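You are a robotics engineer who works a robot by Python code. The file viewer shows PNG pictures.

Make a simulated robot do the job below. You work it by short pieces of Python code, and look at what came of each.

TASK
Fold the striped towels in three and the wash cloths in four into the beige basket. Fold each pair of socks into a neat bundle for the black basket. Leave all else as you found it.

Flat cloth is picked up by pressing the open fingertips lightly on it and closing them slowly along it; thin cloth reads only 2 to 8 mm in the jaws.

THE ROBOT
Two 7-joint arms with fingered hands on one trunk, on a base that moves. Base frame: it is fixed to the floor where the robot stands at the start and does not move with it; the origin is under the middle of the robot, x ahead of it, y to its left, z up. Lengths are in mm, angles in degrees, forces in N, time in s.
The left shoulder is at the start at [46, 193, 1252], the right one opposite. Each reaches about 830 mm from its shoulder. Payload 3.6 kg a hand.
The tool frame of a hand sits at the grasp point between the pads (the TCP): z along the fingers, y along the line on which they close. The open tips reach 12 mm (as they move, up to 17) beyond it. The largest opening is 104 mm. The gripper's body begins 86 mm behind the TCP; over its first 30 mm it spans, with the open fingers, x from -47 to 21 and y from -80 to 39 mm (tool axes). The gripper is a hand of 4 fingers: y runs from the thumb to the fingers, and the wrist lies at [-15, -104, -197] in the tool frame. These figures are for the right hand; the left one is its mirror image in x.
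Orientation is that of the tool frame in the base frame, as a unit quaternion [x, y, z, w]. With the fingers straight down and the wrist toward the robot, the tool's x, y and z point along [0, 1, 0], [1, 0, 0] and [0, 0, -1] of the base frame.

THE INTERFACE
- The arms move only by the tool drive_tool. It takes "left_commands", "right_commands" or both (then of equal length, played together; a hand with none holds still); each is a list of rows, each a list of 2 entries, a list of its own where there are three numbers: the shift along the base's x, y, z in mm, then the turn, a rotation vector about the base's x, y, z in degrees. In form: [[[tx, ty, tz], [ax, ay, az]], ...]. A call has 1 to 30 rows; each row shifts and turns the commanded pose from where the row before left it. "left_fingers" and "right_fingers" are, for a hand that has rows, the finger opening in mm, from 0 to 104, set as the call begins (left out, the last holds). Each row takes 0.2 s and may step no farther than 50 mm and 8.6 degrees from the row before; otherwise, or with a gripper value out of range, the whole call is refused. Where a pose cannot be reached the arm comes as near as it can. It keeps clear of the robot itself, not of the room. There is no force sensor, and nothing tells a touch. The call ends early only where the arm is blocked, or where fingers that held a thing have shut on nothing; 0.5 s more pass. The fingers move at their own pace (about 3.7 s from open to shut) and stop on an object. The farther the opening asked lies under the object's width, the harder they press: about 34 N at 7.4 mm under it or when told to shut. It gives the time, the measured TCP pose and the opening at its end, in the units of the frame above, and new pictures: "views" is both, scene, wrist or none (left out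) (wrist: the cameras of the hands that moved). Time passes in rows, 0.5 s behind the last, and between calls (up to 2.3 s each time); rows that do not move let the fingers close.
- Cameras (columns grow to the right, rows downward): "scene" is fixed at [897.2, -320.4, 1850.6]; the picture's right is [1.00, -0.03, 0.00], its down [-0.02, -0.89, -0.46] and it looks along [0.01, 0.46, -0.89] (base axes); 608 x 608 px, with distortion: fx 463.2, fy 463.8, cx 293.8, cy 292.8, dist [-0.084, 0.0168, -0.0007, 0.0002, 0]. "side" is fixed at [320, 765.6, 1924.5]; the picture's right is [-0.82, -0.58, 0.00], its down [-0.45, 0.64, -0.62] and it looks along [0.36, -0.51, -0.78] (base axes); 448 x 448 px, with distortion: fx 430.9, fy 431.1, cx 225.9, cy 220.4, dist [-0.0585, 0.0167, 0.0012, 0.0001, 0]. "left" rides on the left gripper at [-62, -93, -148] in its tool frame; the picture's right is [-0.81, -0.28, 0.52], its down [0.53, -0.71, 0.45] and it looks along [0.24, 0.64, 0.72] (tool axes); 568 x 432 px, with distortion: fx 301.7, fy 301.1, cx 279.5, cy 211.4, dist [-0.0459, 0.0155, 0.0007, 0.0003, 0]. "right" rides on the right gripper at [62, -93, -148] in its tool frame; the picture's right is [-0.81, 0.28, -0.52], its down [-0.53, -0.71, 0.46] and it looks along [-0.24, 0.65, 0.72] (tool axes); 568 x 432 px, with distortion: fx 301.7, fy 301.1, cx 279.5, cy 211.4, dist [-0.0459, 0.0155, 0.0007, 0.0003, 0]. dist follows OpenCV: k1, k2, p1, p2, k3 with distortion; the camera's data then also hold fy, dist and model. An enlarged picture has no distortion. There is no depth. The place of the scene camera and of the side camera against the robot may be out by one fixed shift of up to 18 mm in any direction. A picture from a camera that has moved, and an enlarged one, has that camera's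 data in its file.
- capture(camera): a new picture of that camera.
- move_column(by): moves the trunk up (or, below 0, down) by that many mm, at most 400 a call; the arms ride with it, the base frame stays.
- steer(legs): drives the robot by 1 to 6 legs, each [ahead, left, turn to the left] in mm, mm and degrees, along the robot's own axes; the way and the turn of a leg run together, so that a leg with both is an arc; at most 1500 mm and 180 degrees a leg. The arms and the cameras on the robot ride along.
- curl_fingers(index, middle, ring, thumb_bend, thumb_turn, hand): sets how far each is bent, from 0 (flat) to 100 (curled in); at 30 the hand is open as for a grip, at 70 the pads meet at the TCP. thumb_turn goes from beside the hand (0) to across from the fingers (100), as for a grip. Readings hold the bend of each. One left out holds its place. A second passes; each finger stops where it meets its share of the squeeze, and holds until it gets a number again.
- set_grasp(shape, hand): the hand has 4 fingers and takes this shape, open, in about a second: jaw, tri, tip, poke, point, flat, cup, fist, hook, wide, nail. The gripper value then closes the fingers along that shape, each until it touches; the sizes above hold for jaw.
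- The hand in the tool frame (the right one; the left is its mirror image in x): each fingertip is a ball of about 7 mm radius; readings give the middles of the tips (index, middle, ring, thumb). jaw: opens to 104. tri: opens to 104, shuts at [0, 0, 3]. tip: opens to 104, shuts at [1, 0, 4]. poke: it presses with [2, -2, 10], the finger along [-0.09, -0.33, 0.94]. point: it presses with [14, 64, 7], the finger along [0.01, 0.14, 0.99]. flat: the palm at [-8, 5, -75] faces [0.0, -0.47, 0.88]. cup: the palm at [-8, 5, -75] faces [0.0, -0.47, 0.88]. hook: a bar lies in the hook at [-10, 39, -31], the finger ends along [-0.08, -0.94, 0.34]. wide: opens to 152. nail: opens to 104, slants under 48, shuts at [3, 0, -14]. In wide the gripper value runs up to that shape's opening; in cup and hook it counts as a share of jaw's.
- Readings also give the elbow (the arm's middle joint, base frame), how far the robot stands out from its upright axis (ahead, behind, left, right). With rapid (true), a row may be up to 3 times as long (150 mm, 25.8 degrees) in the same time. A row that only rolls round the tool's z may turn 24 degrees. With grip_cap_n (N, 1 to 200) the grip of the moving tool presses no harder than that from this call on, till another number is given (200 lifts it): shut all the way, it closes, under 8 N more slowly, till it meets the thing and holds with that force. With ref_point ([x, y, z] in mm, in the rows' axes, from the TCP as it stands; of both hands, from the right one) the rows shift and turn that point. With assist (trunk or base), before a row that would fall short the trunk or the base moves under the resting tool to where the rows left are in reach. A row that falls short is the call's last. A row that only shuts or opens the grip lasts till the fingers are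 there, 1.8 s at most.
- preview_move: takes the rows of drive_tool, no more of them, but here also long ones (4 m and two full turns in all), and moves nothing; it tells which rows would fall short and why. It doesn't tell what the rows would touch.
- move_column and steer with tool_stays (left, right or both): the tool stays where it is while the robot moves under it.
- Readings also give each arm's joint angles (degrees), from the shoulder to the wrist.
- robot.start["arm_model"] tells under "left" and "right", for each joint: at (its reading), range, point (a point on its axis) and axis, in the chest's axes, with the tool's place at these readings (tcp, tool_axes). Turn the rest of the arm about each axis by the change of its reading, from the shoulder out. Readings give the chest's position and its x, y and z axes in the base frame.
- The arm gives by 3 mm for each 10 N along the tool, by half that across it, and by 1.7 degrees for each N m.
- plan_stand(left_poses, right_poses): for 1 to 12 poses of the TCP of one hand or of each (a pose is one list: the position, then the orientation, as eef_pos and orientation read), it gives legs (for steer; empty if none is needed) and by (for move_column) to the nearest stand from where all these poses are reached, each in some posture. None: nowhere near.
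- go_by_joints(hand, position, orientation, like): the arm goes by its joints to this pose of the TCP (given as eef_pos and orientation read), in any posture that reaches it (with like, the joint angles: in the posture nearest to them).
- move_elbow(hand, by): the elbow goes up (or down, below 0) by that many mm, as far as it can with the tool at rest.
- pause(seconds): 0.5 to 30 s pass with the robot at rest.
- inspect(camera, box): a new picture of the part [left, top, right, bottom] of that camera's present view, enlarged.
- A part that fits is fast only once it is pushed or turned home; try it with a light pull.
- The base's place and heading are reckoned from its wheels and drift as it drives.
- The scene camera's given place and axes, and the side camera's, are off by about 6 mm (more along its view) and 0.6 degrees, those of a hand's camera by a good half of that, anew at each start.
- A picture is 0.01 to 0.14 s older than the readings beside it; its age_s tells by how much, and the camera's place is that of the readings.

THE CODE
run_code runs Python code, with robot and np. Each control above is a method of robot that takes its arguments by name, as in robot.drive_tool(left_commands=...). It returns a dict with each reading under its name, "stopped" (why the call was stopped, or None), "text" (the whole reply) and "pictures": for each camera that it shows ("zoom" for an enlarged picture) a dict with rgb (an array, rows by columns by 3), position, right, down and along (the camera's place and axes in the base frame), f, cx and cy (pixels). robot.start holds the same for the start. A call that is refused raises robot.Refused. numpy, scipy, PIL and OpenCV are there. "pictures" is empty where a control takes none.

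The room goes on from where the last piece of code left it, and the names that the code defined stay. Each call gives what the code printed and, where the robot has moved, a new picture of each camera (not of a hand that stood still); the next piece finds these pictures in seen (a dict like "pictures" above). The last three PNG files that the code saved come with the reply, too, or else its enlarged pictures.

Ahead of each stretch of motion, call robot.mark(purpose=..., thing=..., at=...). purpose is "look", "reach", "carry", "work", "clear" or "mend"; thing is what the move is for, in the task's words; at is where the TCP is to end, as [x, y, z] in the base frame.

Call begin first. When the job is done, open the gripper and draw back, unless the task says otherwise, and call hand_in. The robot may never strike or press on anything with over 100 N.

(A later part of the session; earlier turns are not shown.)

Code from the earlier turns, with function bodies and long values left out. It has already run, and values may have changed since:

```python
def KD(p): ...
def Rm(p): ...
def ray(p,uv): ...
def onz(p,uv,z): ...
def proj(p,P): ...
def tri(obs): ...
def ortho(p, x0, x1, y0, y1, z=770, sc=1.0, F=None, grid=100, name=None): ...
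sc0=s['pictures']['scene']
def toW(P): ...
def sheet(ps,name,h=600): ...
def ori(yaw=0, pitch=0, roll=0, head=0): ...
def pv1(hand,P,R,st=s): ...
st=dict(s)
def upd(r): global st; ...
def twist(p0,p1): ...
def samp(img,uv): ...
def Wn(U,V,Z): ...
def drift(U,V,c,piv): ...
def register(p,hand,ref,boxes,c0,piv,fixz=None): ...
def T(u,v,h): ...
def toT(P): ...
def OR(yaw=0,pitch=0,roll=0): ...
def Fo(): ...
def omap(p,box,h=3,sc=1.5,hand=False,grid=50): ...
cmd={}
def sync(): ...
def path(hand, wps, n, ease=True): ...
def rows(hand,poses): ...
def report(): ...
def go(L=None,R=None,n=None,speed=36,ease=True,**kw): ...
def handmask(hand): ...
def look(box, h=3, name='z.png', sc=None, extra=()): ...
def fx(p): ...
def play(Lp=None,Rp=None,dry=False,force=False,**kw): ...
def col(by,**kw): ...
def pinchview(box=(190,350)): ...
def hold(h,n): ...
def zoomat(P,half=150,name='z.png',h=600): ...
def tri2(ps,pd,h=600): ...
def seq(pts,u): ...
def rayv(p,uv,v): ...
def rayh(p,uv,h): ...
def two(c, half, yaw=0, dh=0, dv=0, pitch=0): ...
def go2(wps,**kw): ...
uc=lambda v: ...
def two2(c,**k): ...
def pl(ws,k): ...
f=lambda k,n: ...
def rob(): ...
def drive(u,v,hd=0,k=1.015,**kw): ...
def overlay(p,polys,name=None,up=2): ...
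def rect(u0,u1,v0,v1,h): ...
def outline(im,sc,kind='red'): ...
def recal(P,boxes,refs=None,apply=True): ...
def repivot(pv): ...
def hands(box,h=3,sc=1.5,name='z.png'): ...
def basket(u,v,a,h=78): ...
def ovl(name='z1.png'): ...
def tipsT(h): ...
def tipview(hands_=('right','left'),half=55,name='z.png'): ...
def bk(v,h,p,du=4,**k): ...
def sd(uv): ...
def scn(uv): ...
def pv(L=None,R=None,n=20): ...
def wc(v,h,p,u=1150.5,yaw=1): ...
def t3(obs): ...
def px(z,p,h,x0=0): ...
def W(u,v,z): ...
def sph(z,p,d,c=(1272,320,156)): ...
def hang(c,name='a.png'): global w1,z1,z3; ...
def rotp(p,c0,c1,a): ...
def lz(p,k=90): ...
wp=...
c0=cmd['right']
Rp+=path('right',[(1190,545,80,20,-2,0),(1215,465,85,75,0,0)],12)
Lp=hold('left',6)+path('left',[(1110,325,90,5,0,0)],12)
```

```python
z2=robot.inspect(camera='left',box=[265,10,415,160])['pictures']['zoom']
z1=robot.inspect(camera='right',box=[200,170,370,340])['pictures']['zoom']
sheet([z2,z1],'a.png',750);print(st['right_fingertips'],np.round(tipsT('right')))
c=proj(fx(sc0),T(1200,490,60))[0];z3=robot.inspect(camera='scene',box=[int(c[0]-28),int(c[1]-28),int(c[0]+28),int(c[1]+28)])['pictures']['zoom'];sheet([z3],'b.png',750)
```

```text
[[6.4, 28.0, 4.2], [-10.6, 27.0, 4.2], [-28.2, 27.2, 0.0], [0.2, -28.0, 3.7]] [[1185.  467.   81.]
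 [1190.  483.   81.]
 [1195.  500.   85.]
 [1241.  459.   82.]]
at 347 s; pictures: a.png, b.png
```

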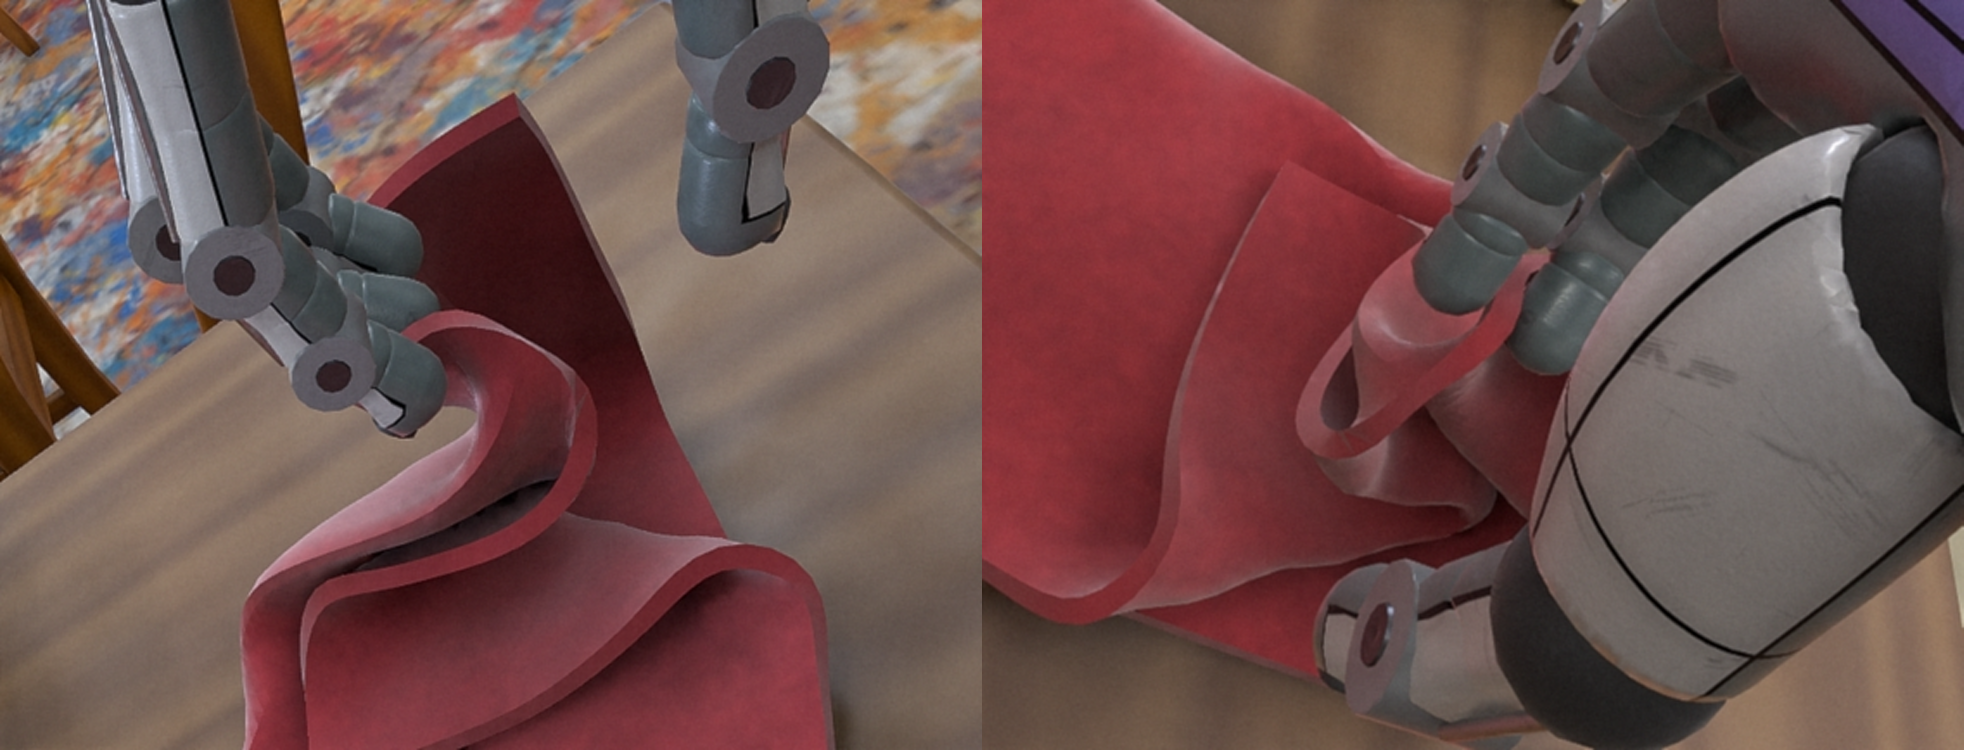

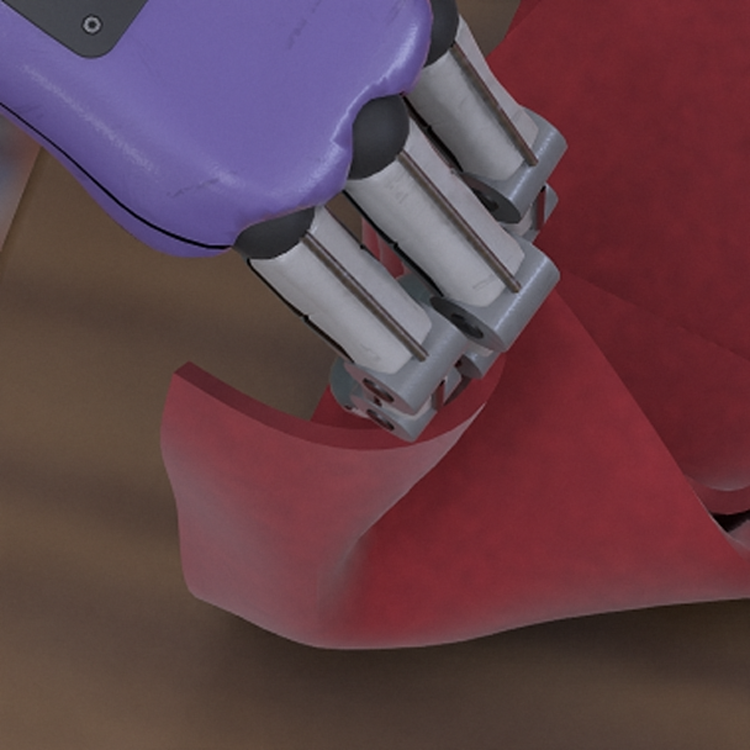

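```python
r=upd(robot.curl_fingers(index=60,middle=22,ring=22,hand='right'));print(st['right_fingertips'])
zoomat((1160,440,10),half=150,name='a.png',h=700)
z2=robot.inspect(camera='left',box=[240,0,480,300])['pictures']['zoom'];sheet([z2],'b.png',700)
```

```text
[[5.6, 20.0, 4.0], [-11.2, 73.9, 2.5], [-29.0, 69.1, -4.4], [-0.9, -29.1, 2.7]]
at 349 s; pictures: scene, right, side, a.png, b.png
```

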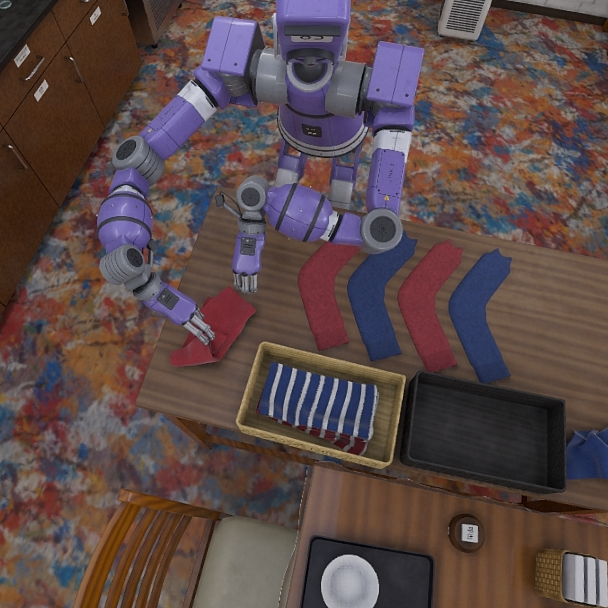

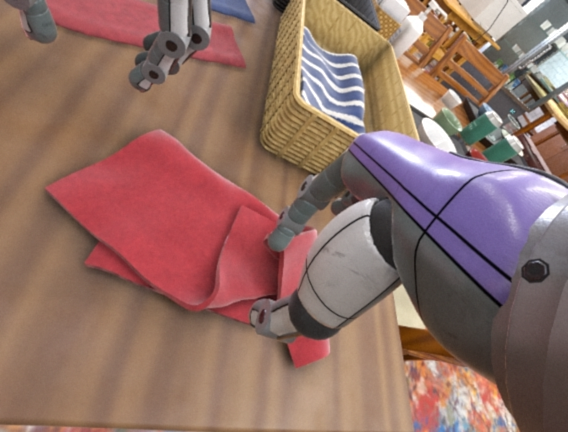

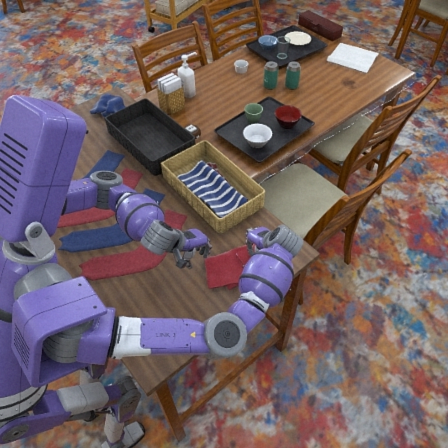

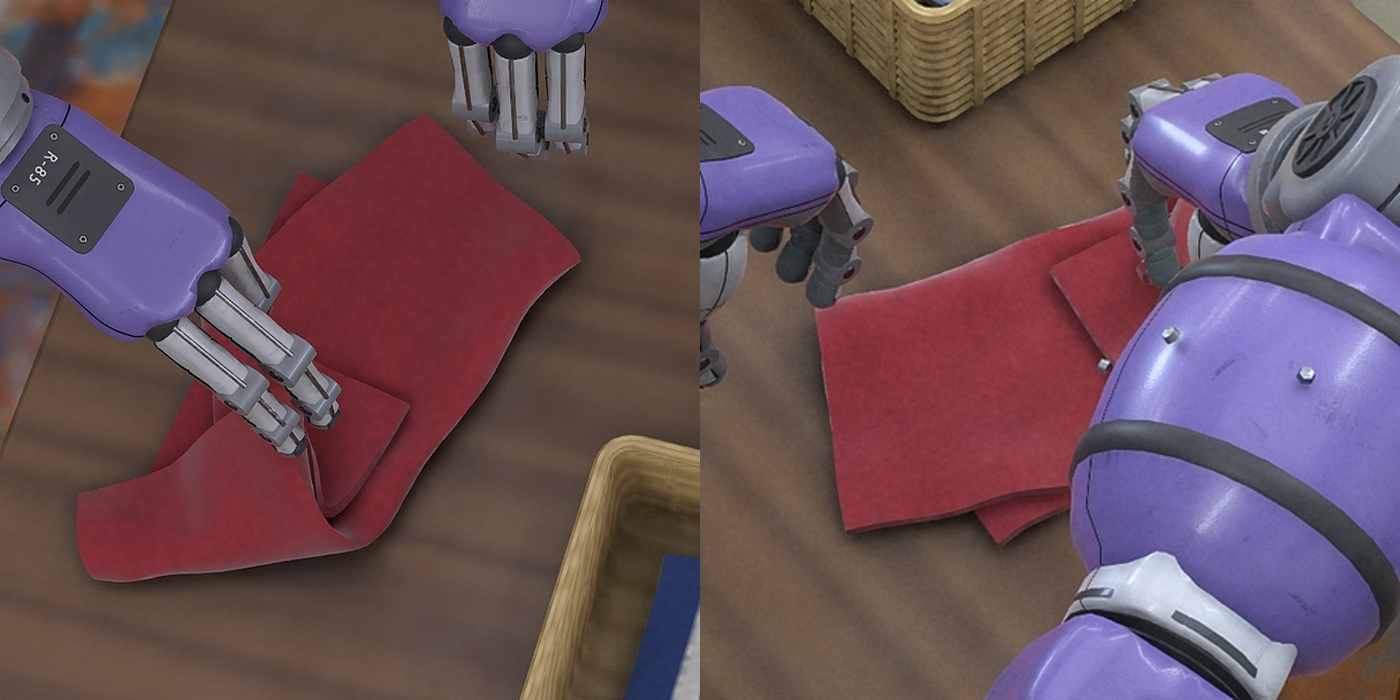

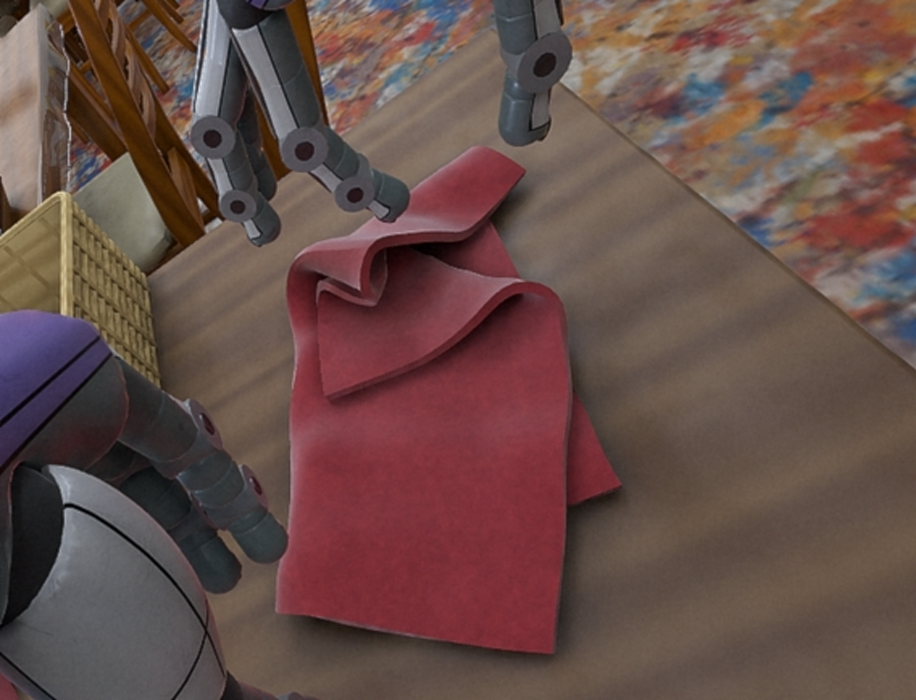

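```python
robot.mark(purpose="mend",thing="red wash cloth",at=list(map(float,T(1160,358,14))))
go([(1150,352,55,1,2,0),(1160,358,32,0,3,0)],[(1275,425,100,30,0,0)],n=8,rf=41)
look((1040,1300,280,540),h=5,name='b.png',sc=1.7,extra=('left','right'))
print(np.round(tipsT('left')))
```

```text
left T [1159.9  357.9   31.9] err [-0.1 -0.1 -0.1] rot [ 0.2 -0.2 -0. ] w 39.1 tips h [22.1, 22.1, 26.3, 20.1]
right T [1273.8  426.1  100.3] err [-1.2  1.1  0.3] rot [-0.2  0.1 -0.1] w 41.2 tips h [89.0, 89.7, 93.0, 89.8]
[[1165.  386.   29.]
 [1149.  385.   29.]
 [1132.  386.   33.]
 [1160.  329.   27.]]
at 351 s; pictures: scene, right, left, side, b.png
```

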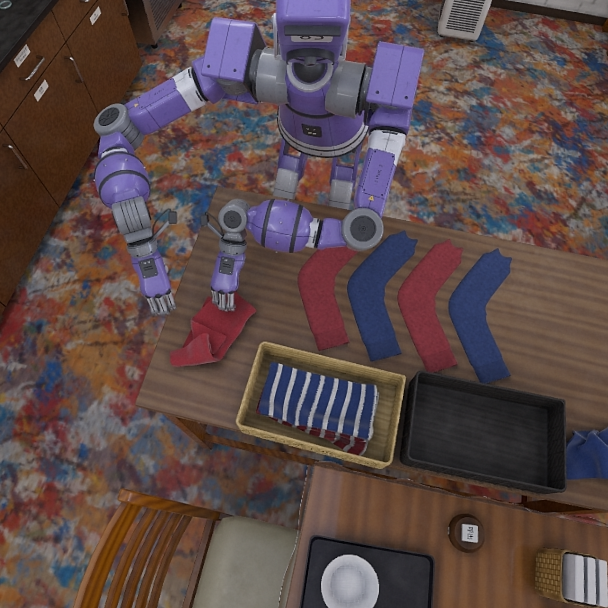

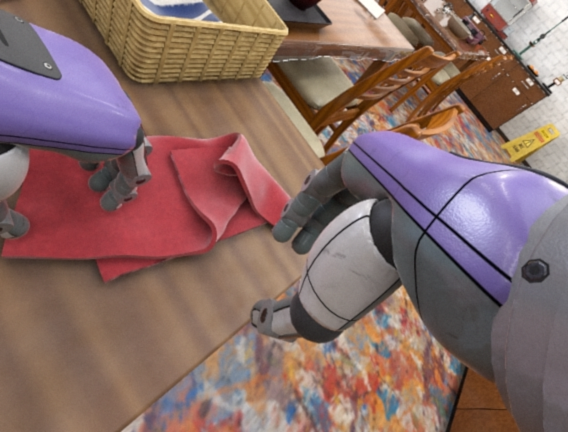

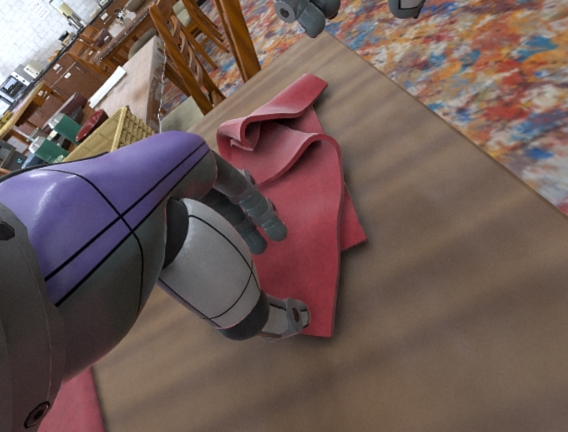

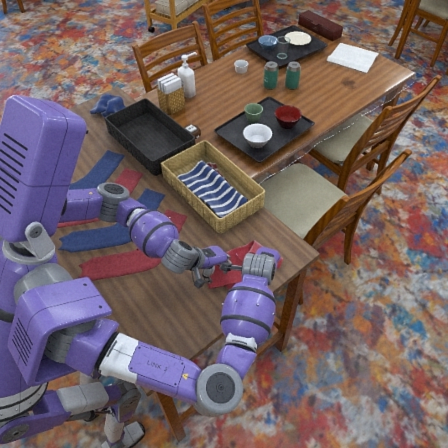

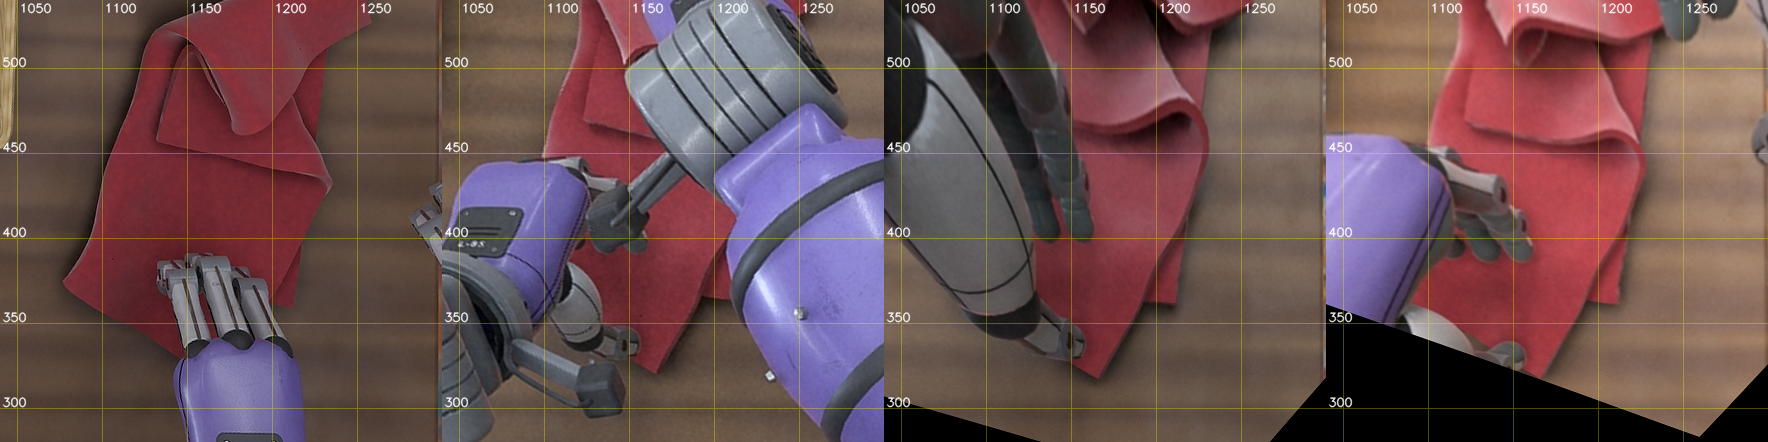

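```python
go([(1160,359.5,13.9,0,3,0)],None,n=3)
n=9
play([(T(1160,359.5+10*f(k,6),13.9-0.5*f(k,3)),OR(0,3,0)) for k in range(1,n+1)],None,lf=0)
z2=robot.inspect(camera='left',box=[200,170,400,370])['pictures']['zoom']
z1=robot.inspect(camera='right',box=[0,130,200,330])['pictures']['zoom']
sheet([z2,z1],'a.png',650);print(st['left_fingertips'])
```

```text
left T [1160.   359.    15.9] err [-0.  -0.5  2. ] rot [-0.1 -0.1 -0. ] w 39.4 tips h [5.8, 6.4, 10.5, 3.9]
right T [1273.8  425.7  100.6] err [-1.2  0.7  0.6] rot [-0.2  0.1 -0. ] w 41.2 tips h [89.3, 90.0, 93.3, 90.1]
left T [1159.8  369.2   16.2] err [-0.2 -0.3  2.8] rot [-0.2  0.1 -0.2] w 0.0 tips h [4.6, 6.1, 9.6, 5.3]
right T [1273.7  425.4  100.6] err [-1.3  0.4  0.6] rot [-0.2  0.1 -0. ] w 41.2 tips h [89.3, 90.0, 93.3, 90.1]
[[-6.3, 5.1, 4.9], [11.3, 6.2, 3.4], [27.5, 0.1, -0.4], [-0.2, -7.6, 3.5]]
at 354 s; pictures: scene, left, side, a.png
```

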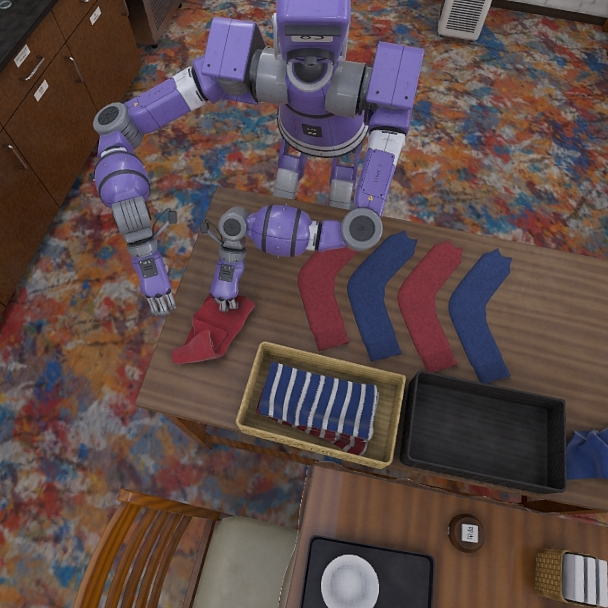

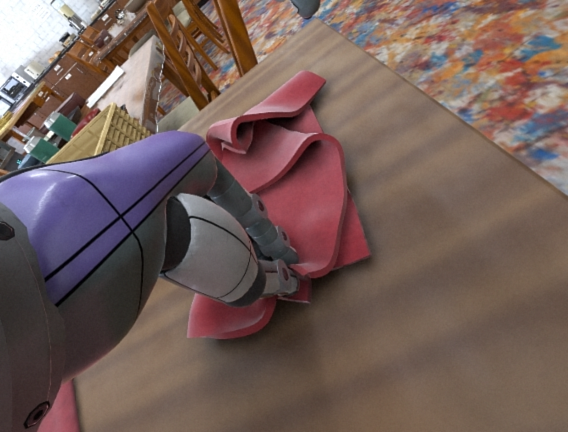

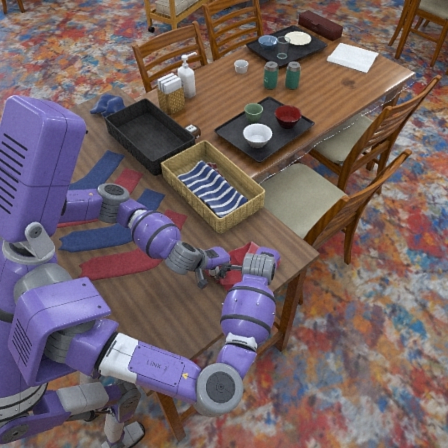

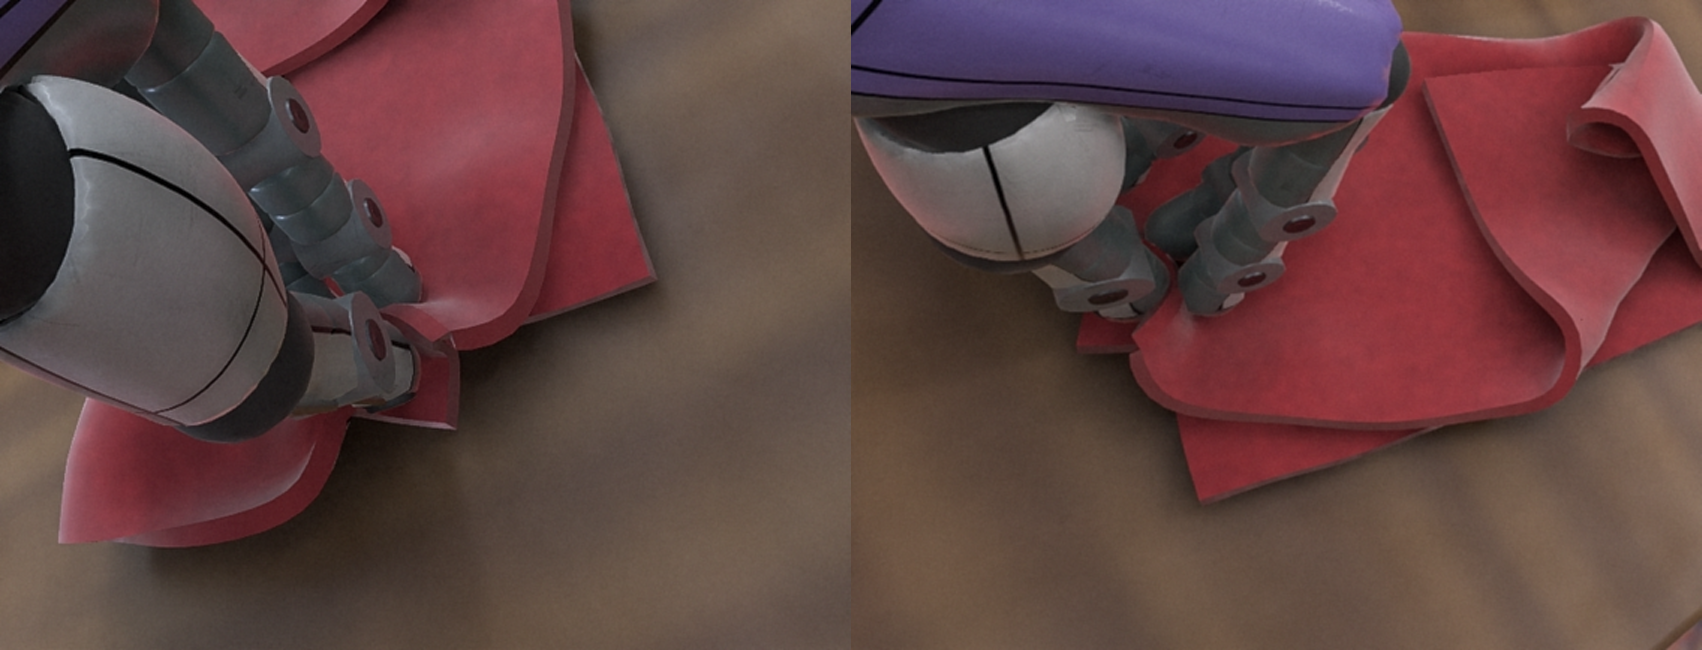

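```python
go([(1150,366,55,-5,2,0),(1065,345,105,-28,0,0)],[(1235,400,70,15,0,0)],n=8)
look((1040,1300,280,540),h=4,name='b.png',sc=1.7,extra=('left','right'))
```

```text
left T [1064.6  344.   105.1] err [-0.4 -1.   0.1] rot [-0.2  0.2  0.2] w 0.0 tips h [93.2, 93.9, 98.5, 93.7]
right T [1233.9  400.8   70.1] err [-1.1  0.8  0.1] rot [-0.  -0.  -0.1] w 41.2 tips h [58.7, 59.4, 62.6, 59.7]
at 357 s; pictures: scene, right, left, side, b.png
```

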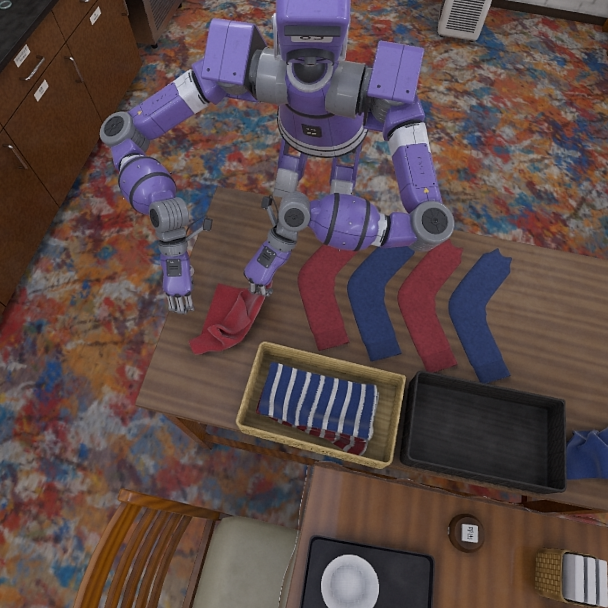

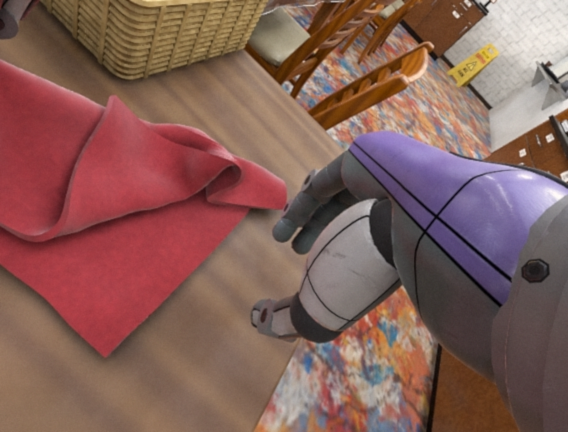

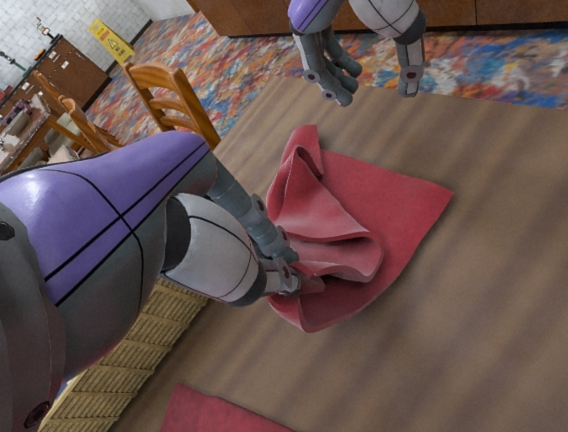

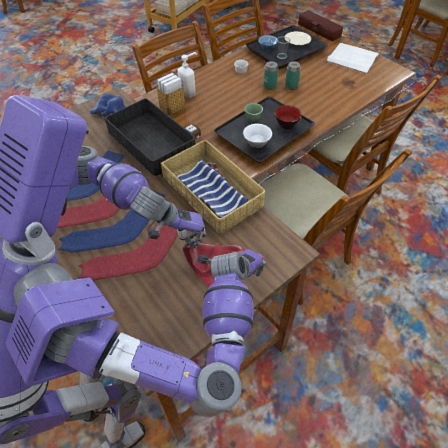

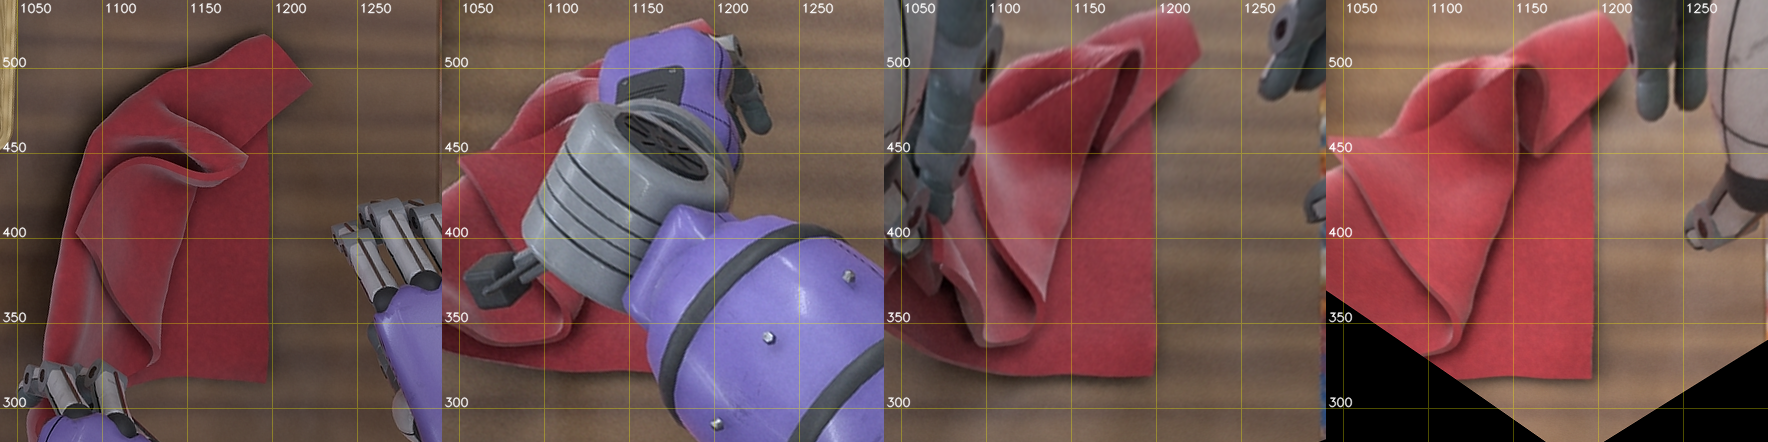

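```python
go(None,[(1185,360,42,11,0,0),(1176.5,353,24,10,0,0),(1176.5,353,12.4,10,0,0)],n=6)
n=9
play(None,[(T(1176.5-1.7*f(k,6),353+10*f(k,6),12.4-0.5*f(k,3)),OR(10,0,0)) for k in range(1,n+1)],rf=0)
z1=robot.inspect(camera='right',box=[170,170,370,370])['pictures']['zoom']
z2=robot.inspect(camera='left',box=[320,130,520,330])['pictures']['zoom']
sheet([z2,z1],'a.png',650);print(st['right_fingertips'],st['left_fingertips'])
```

```text
left T [1064.9  343.9  104.9] err [-0.1 -1.1 -0.1] rot [-0.2  0.2  0.3] w 0.0 tips h [93.0, 93.7, 98.3, 93.5]
right T [1175.3  354.2   13.7] err [-1.2  1.2  1.3] rot [-0.3  0.1 -0. ] w 41.2 tips h [2.5, 3.6, 6.4, 3.9]
left T [1064.7  343.9  104.8] err [-0.3 -1.1 -0.2] rot [-0.2  0.2  0.3] w 0.0 tips h [92.9, 93.6, 98.2, 93.4]
right T [1172.8  364.4   14.1] err [-2.   1.4  2.2] rot [-0.1  0.  -0. ] w 0.0 tips h [3.0, 3.7, 7.6, 3.5]
[[5.6, 4.4, 4.1], [-11.7, 3.9, 3.4], [-27.9, -0.1, -0.5], [0.7, -10.8, 3.6]] [[-6.3, 5.1, 4.9], [8.0, 6.5, 4.2], [27.5, 0.1, -0.4], [-1.3, -8.7, 4.4]]
at 360 s; pictures: scene, right, side, a.png
```

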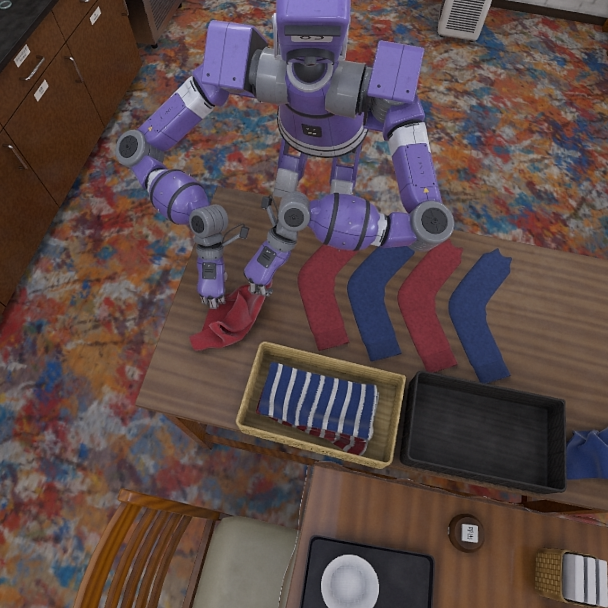

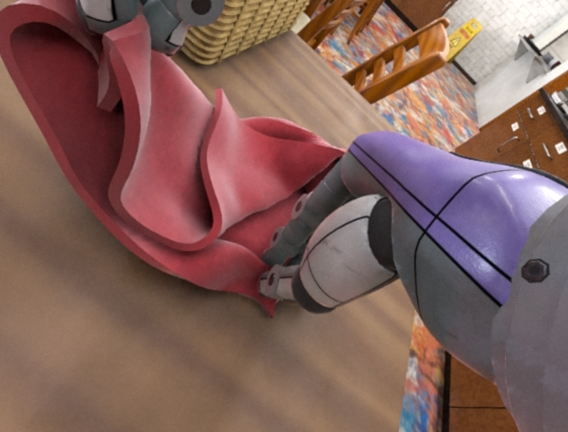

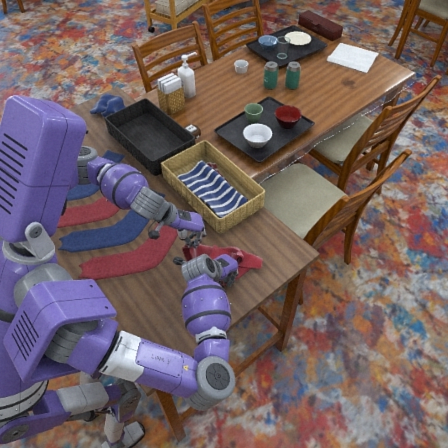

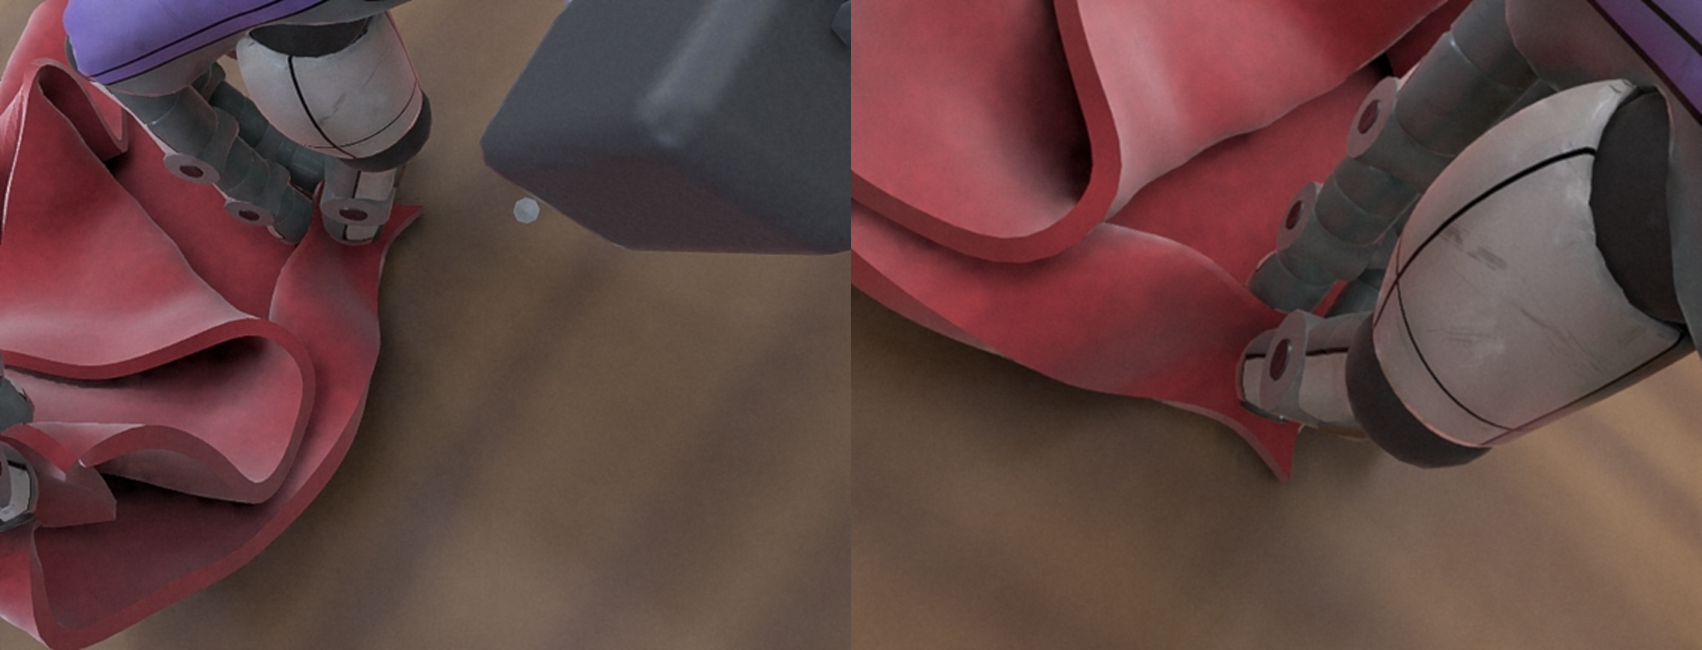

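```python
go([(1085,290,180,-55,0,0),(1170,228,285,-88,0,0)],[(1190,395,140,45,0,0),(1185,420,285,85,0,0)],speed=40)
zoomat((1180,325,160),half=200,name='a.png',h=750)
print(st['right_fingertips'],st['left_fingertips'])
```

```text
left T [1169.7  228.5  285.5] err [-0.3  0.5  0.5] rot [ 0.1  0.1 -0.1] w 0.0 tips h [273.6, 274.1, 278.7, 274.9]
right T [1183.4  419.9  285.6] err [-1.6 -0.1  0.6] rot [ 0.3 -0.2  0.3] w 0.0 tips h [273.5, 275.4, 278.9, 275.3]
[[6.8, 5.6, 5.2], [-12.3, 0.0, 3.1], [-27.9, -0.1, -0.5], [1.5, -7.6, 3.3]] [[-6.3, 5.1, 4.9], [7.6, 5.4, 4.4], [27.2, -0.8, -0.2], [-2.4, -6.6, 3.6]]
at 364 s; pictures: scene, right, left, side, a.png
```

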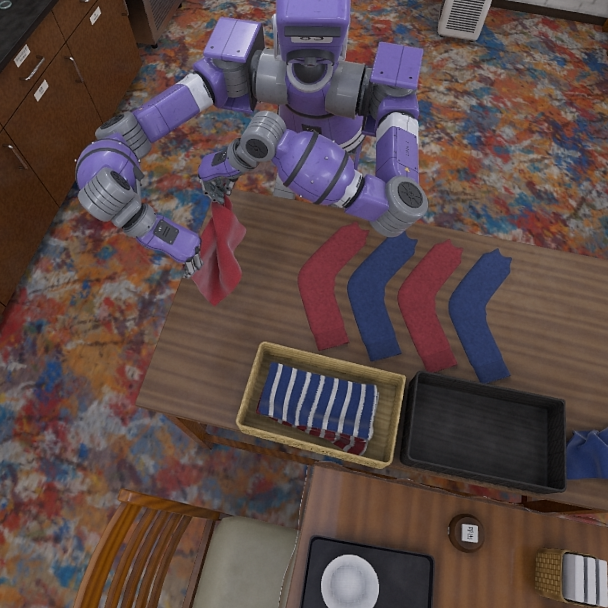

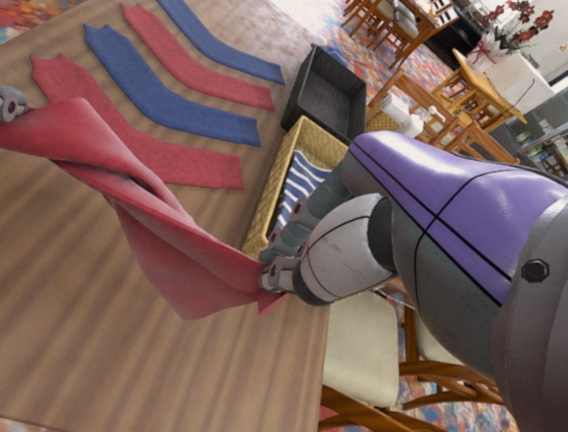

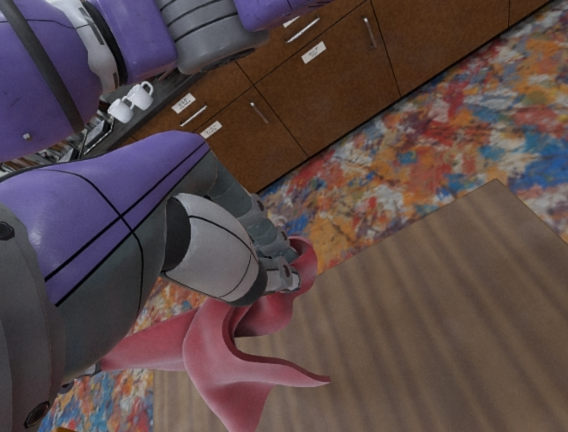

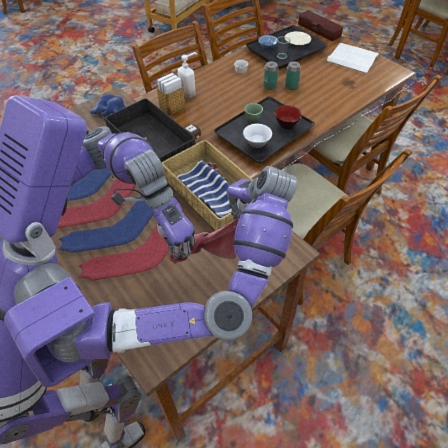

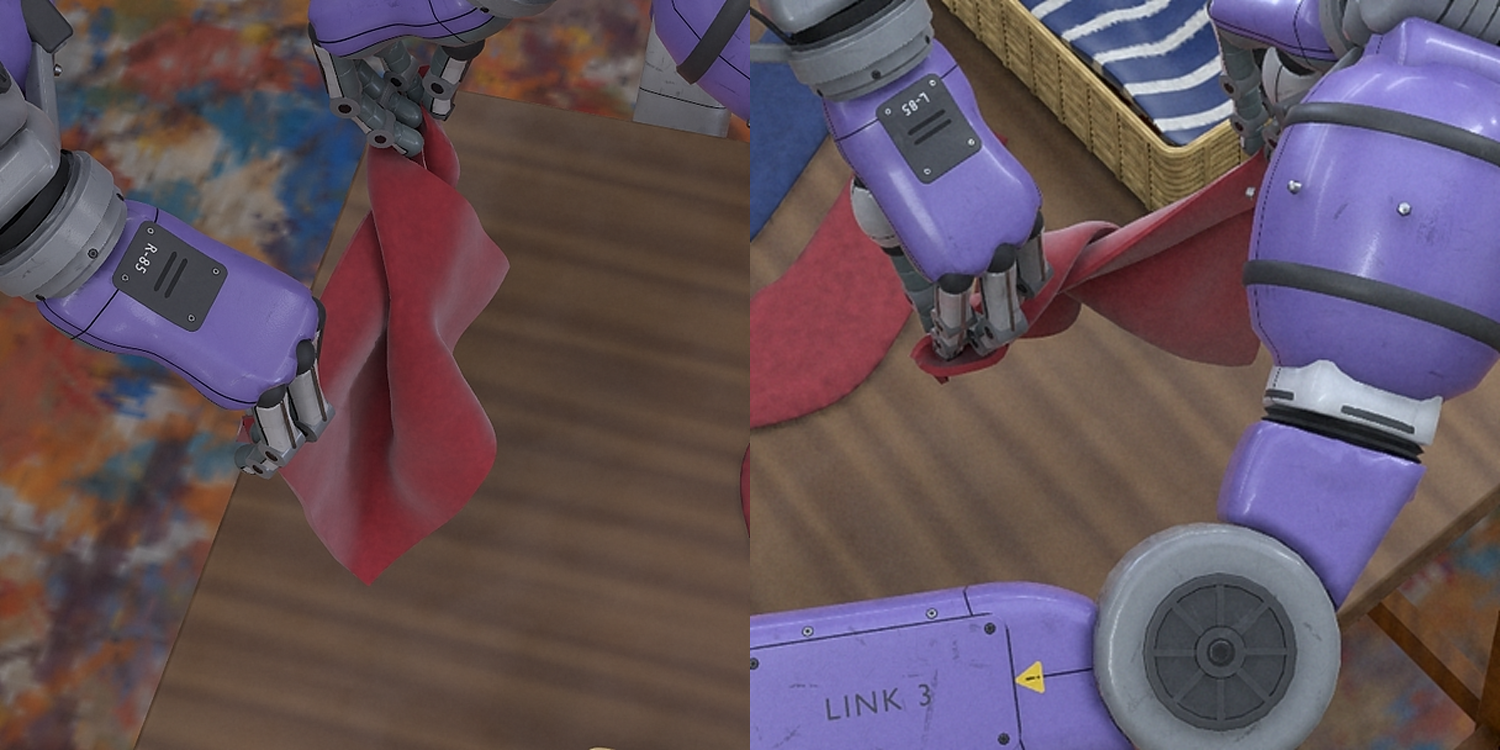

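```python
go([(1085,300,290,-48,0,0),(1062,410,290,2,0,0)],[(1235,425,290,45,0,0),(1256,410,290,-2,0,0)],speed=40)
zoomat((1160,410,160),half=200,name='a.png',h=750)
print(st['right_fingertips'],st['left_fingertips'])
```

```text
left T [1064.8  407.9  290.9] err [ 2.8 -2.1  0.9] rot [ 0.2  0.2 -0.4] w 0.0 tips h [279.7, 279.9, 287.0, 282.3]
right T [1253.   411.3  291.2] err [-3.   1.3  1.2] rot [-0.1 -0.2  0.1] w 0.0 tips h [278.6, 281.6, 284.6, 281.0]
[[7.6, 6.2, 5.6], [-12.0, 1.4, 2.6], [-27.9, -0.1, -0.5], [1.9, -5.8, 3.2]] [[-6.9, 5.8, 4.2], [12.9, 4.8, 3.9], [25.7, -6.5, -3.2], [-0.4, -2.7, 1.6]]
at 370 s; pictures: scene, right, left, side, a.png
```

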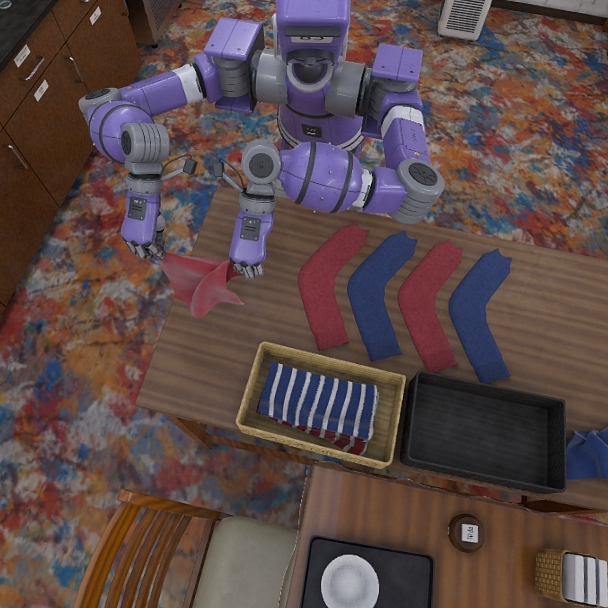

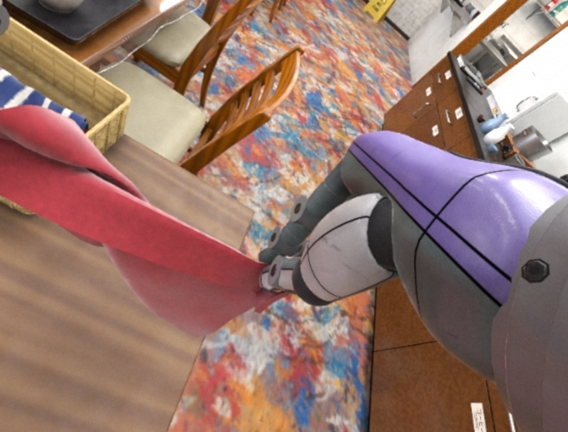

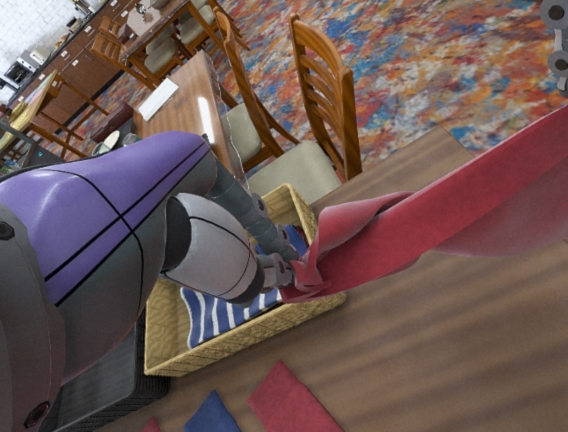

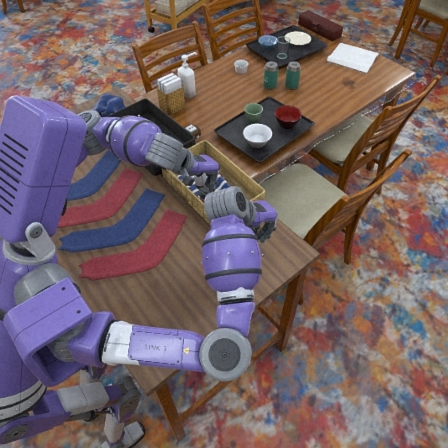

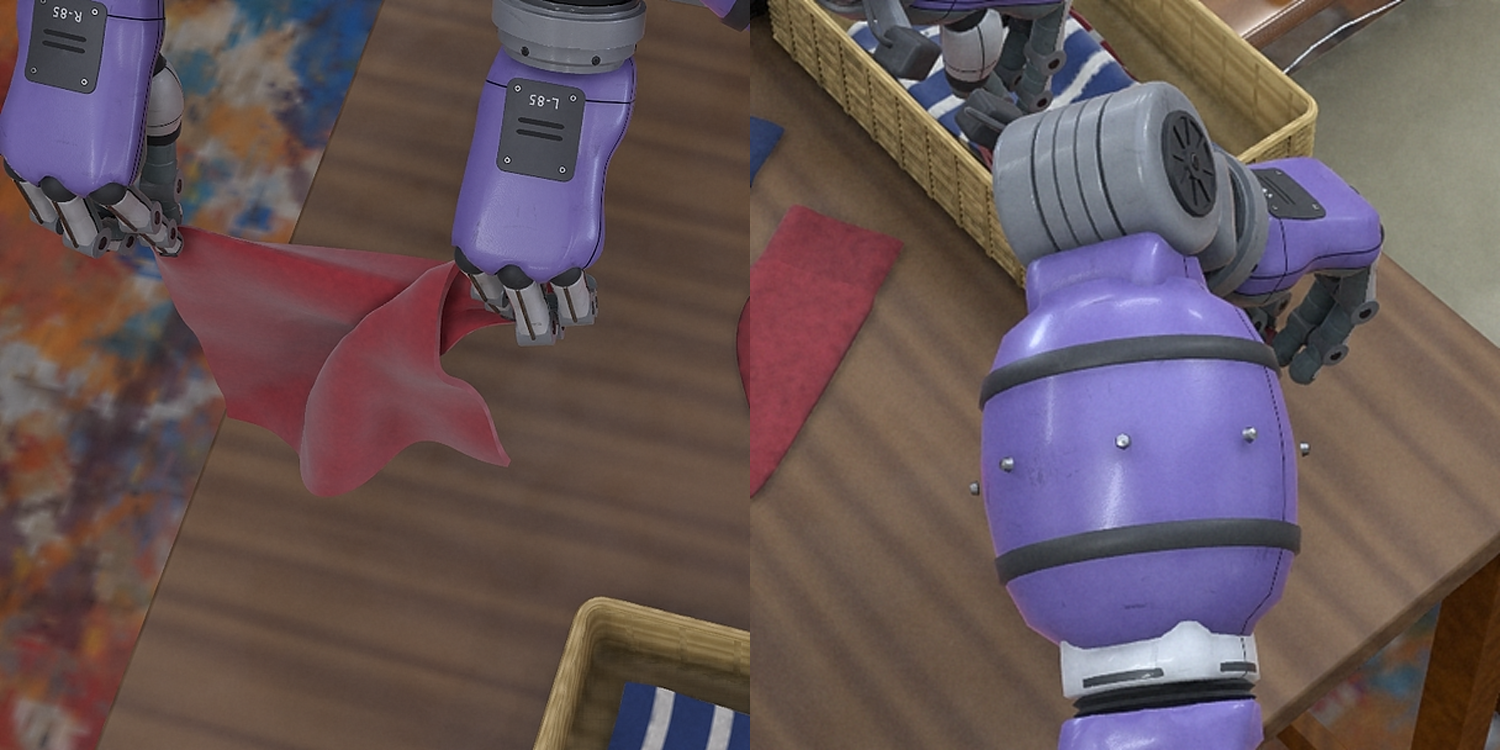

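```python
Lp=path('left',[(1050,410,300,-12,0,0)],6)+[None]*0
Rp=path('right',[(1205,410,330,12,0,0)],6)
c0=dict(cmd);cmd['left']=Lp[-1];cmd['right']=Rp[-1]
Lp+=path('left',[(1010,380,280,-12,0,-20),(1000,360,220,-5,0,-45)],8);Rp+=path('right',[(1190,410,375,12,0,0)],8);cmd.update(c0)
play(Lp,Rp,lf=50)
zoomat((1180,410,200),half=220,name='a.png',h=750)
print(st['right_fingertips'],st['left_fingertips'])
```

```text
left T [999.1 359.2 219.2] err [-0.9 -0.8 -0.8] rot [ 0.1  0.1 -0.1] w 50.2 tips h [214.1, 201.5, 191.3, 209.9]
right T [1188.2  411.1  375.5] err [-1.8  1.1  0.5] rot [0.1 0.1 0. ] w 0.0 tips h [363.8, 365.6, 369.1, 366.3]
[[6.3, 5.7, 4.7], [-12.3, -0.5, 2.9], [-27.9, -0.1, -0.5], [0.7, -6.4, 2.2]] [[-6.4, 34.1, 3.6], [11.2, 31.8, 3.8], [28.5, 32.0, 0.9], [-0.1, -32.4, 3.5]]
at 375 s; pictures: scene, right, left, side, a.png
```

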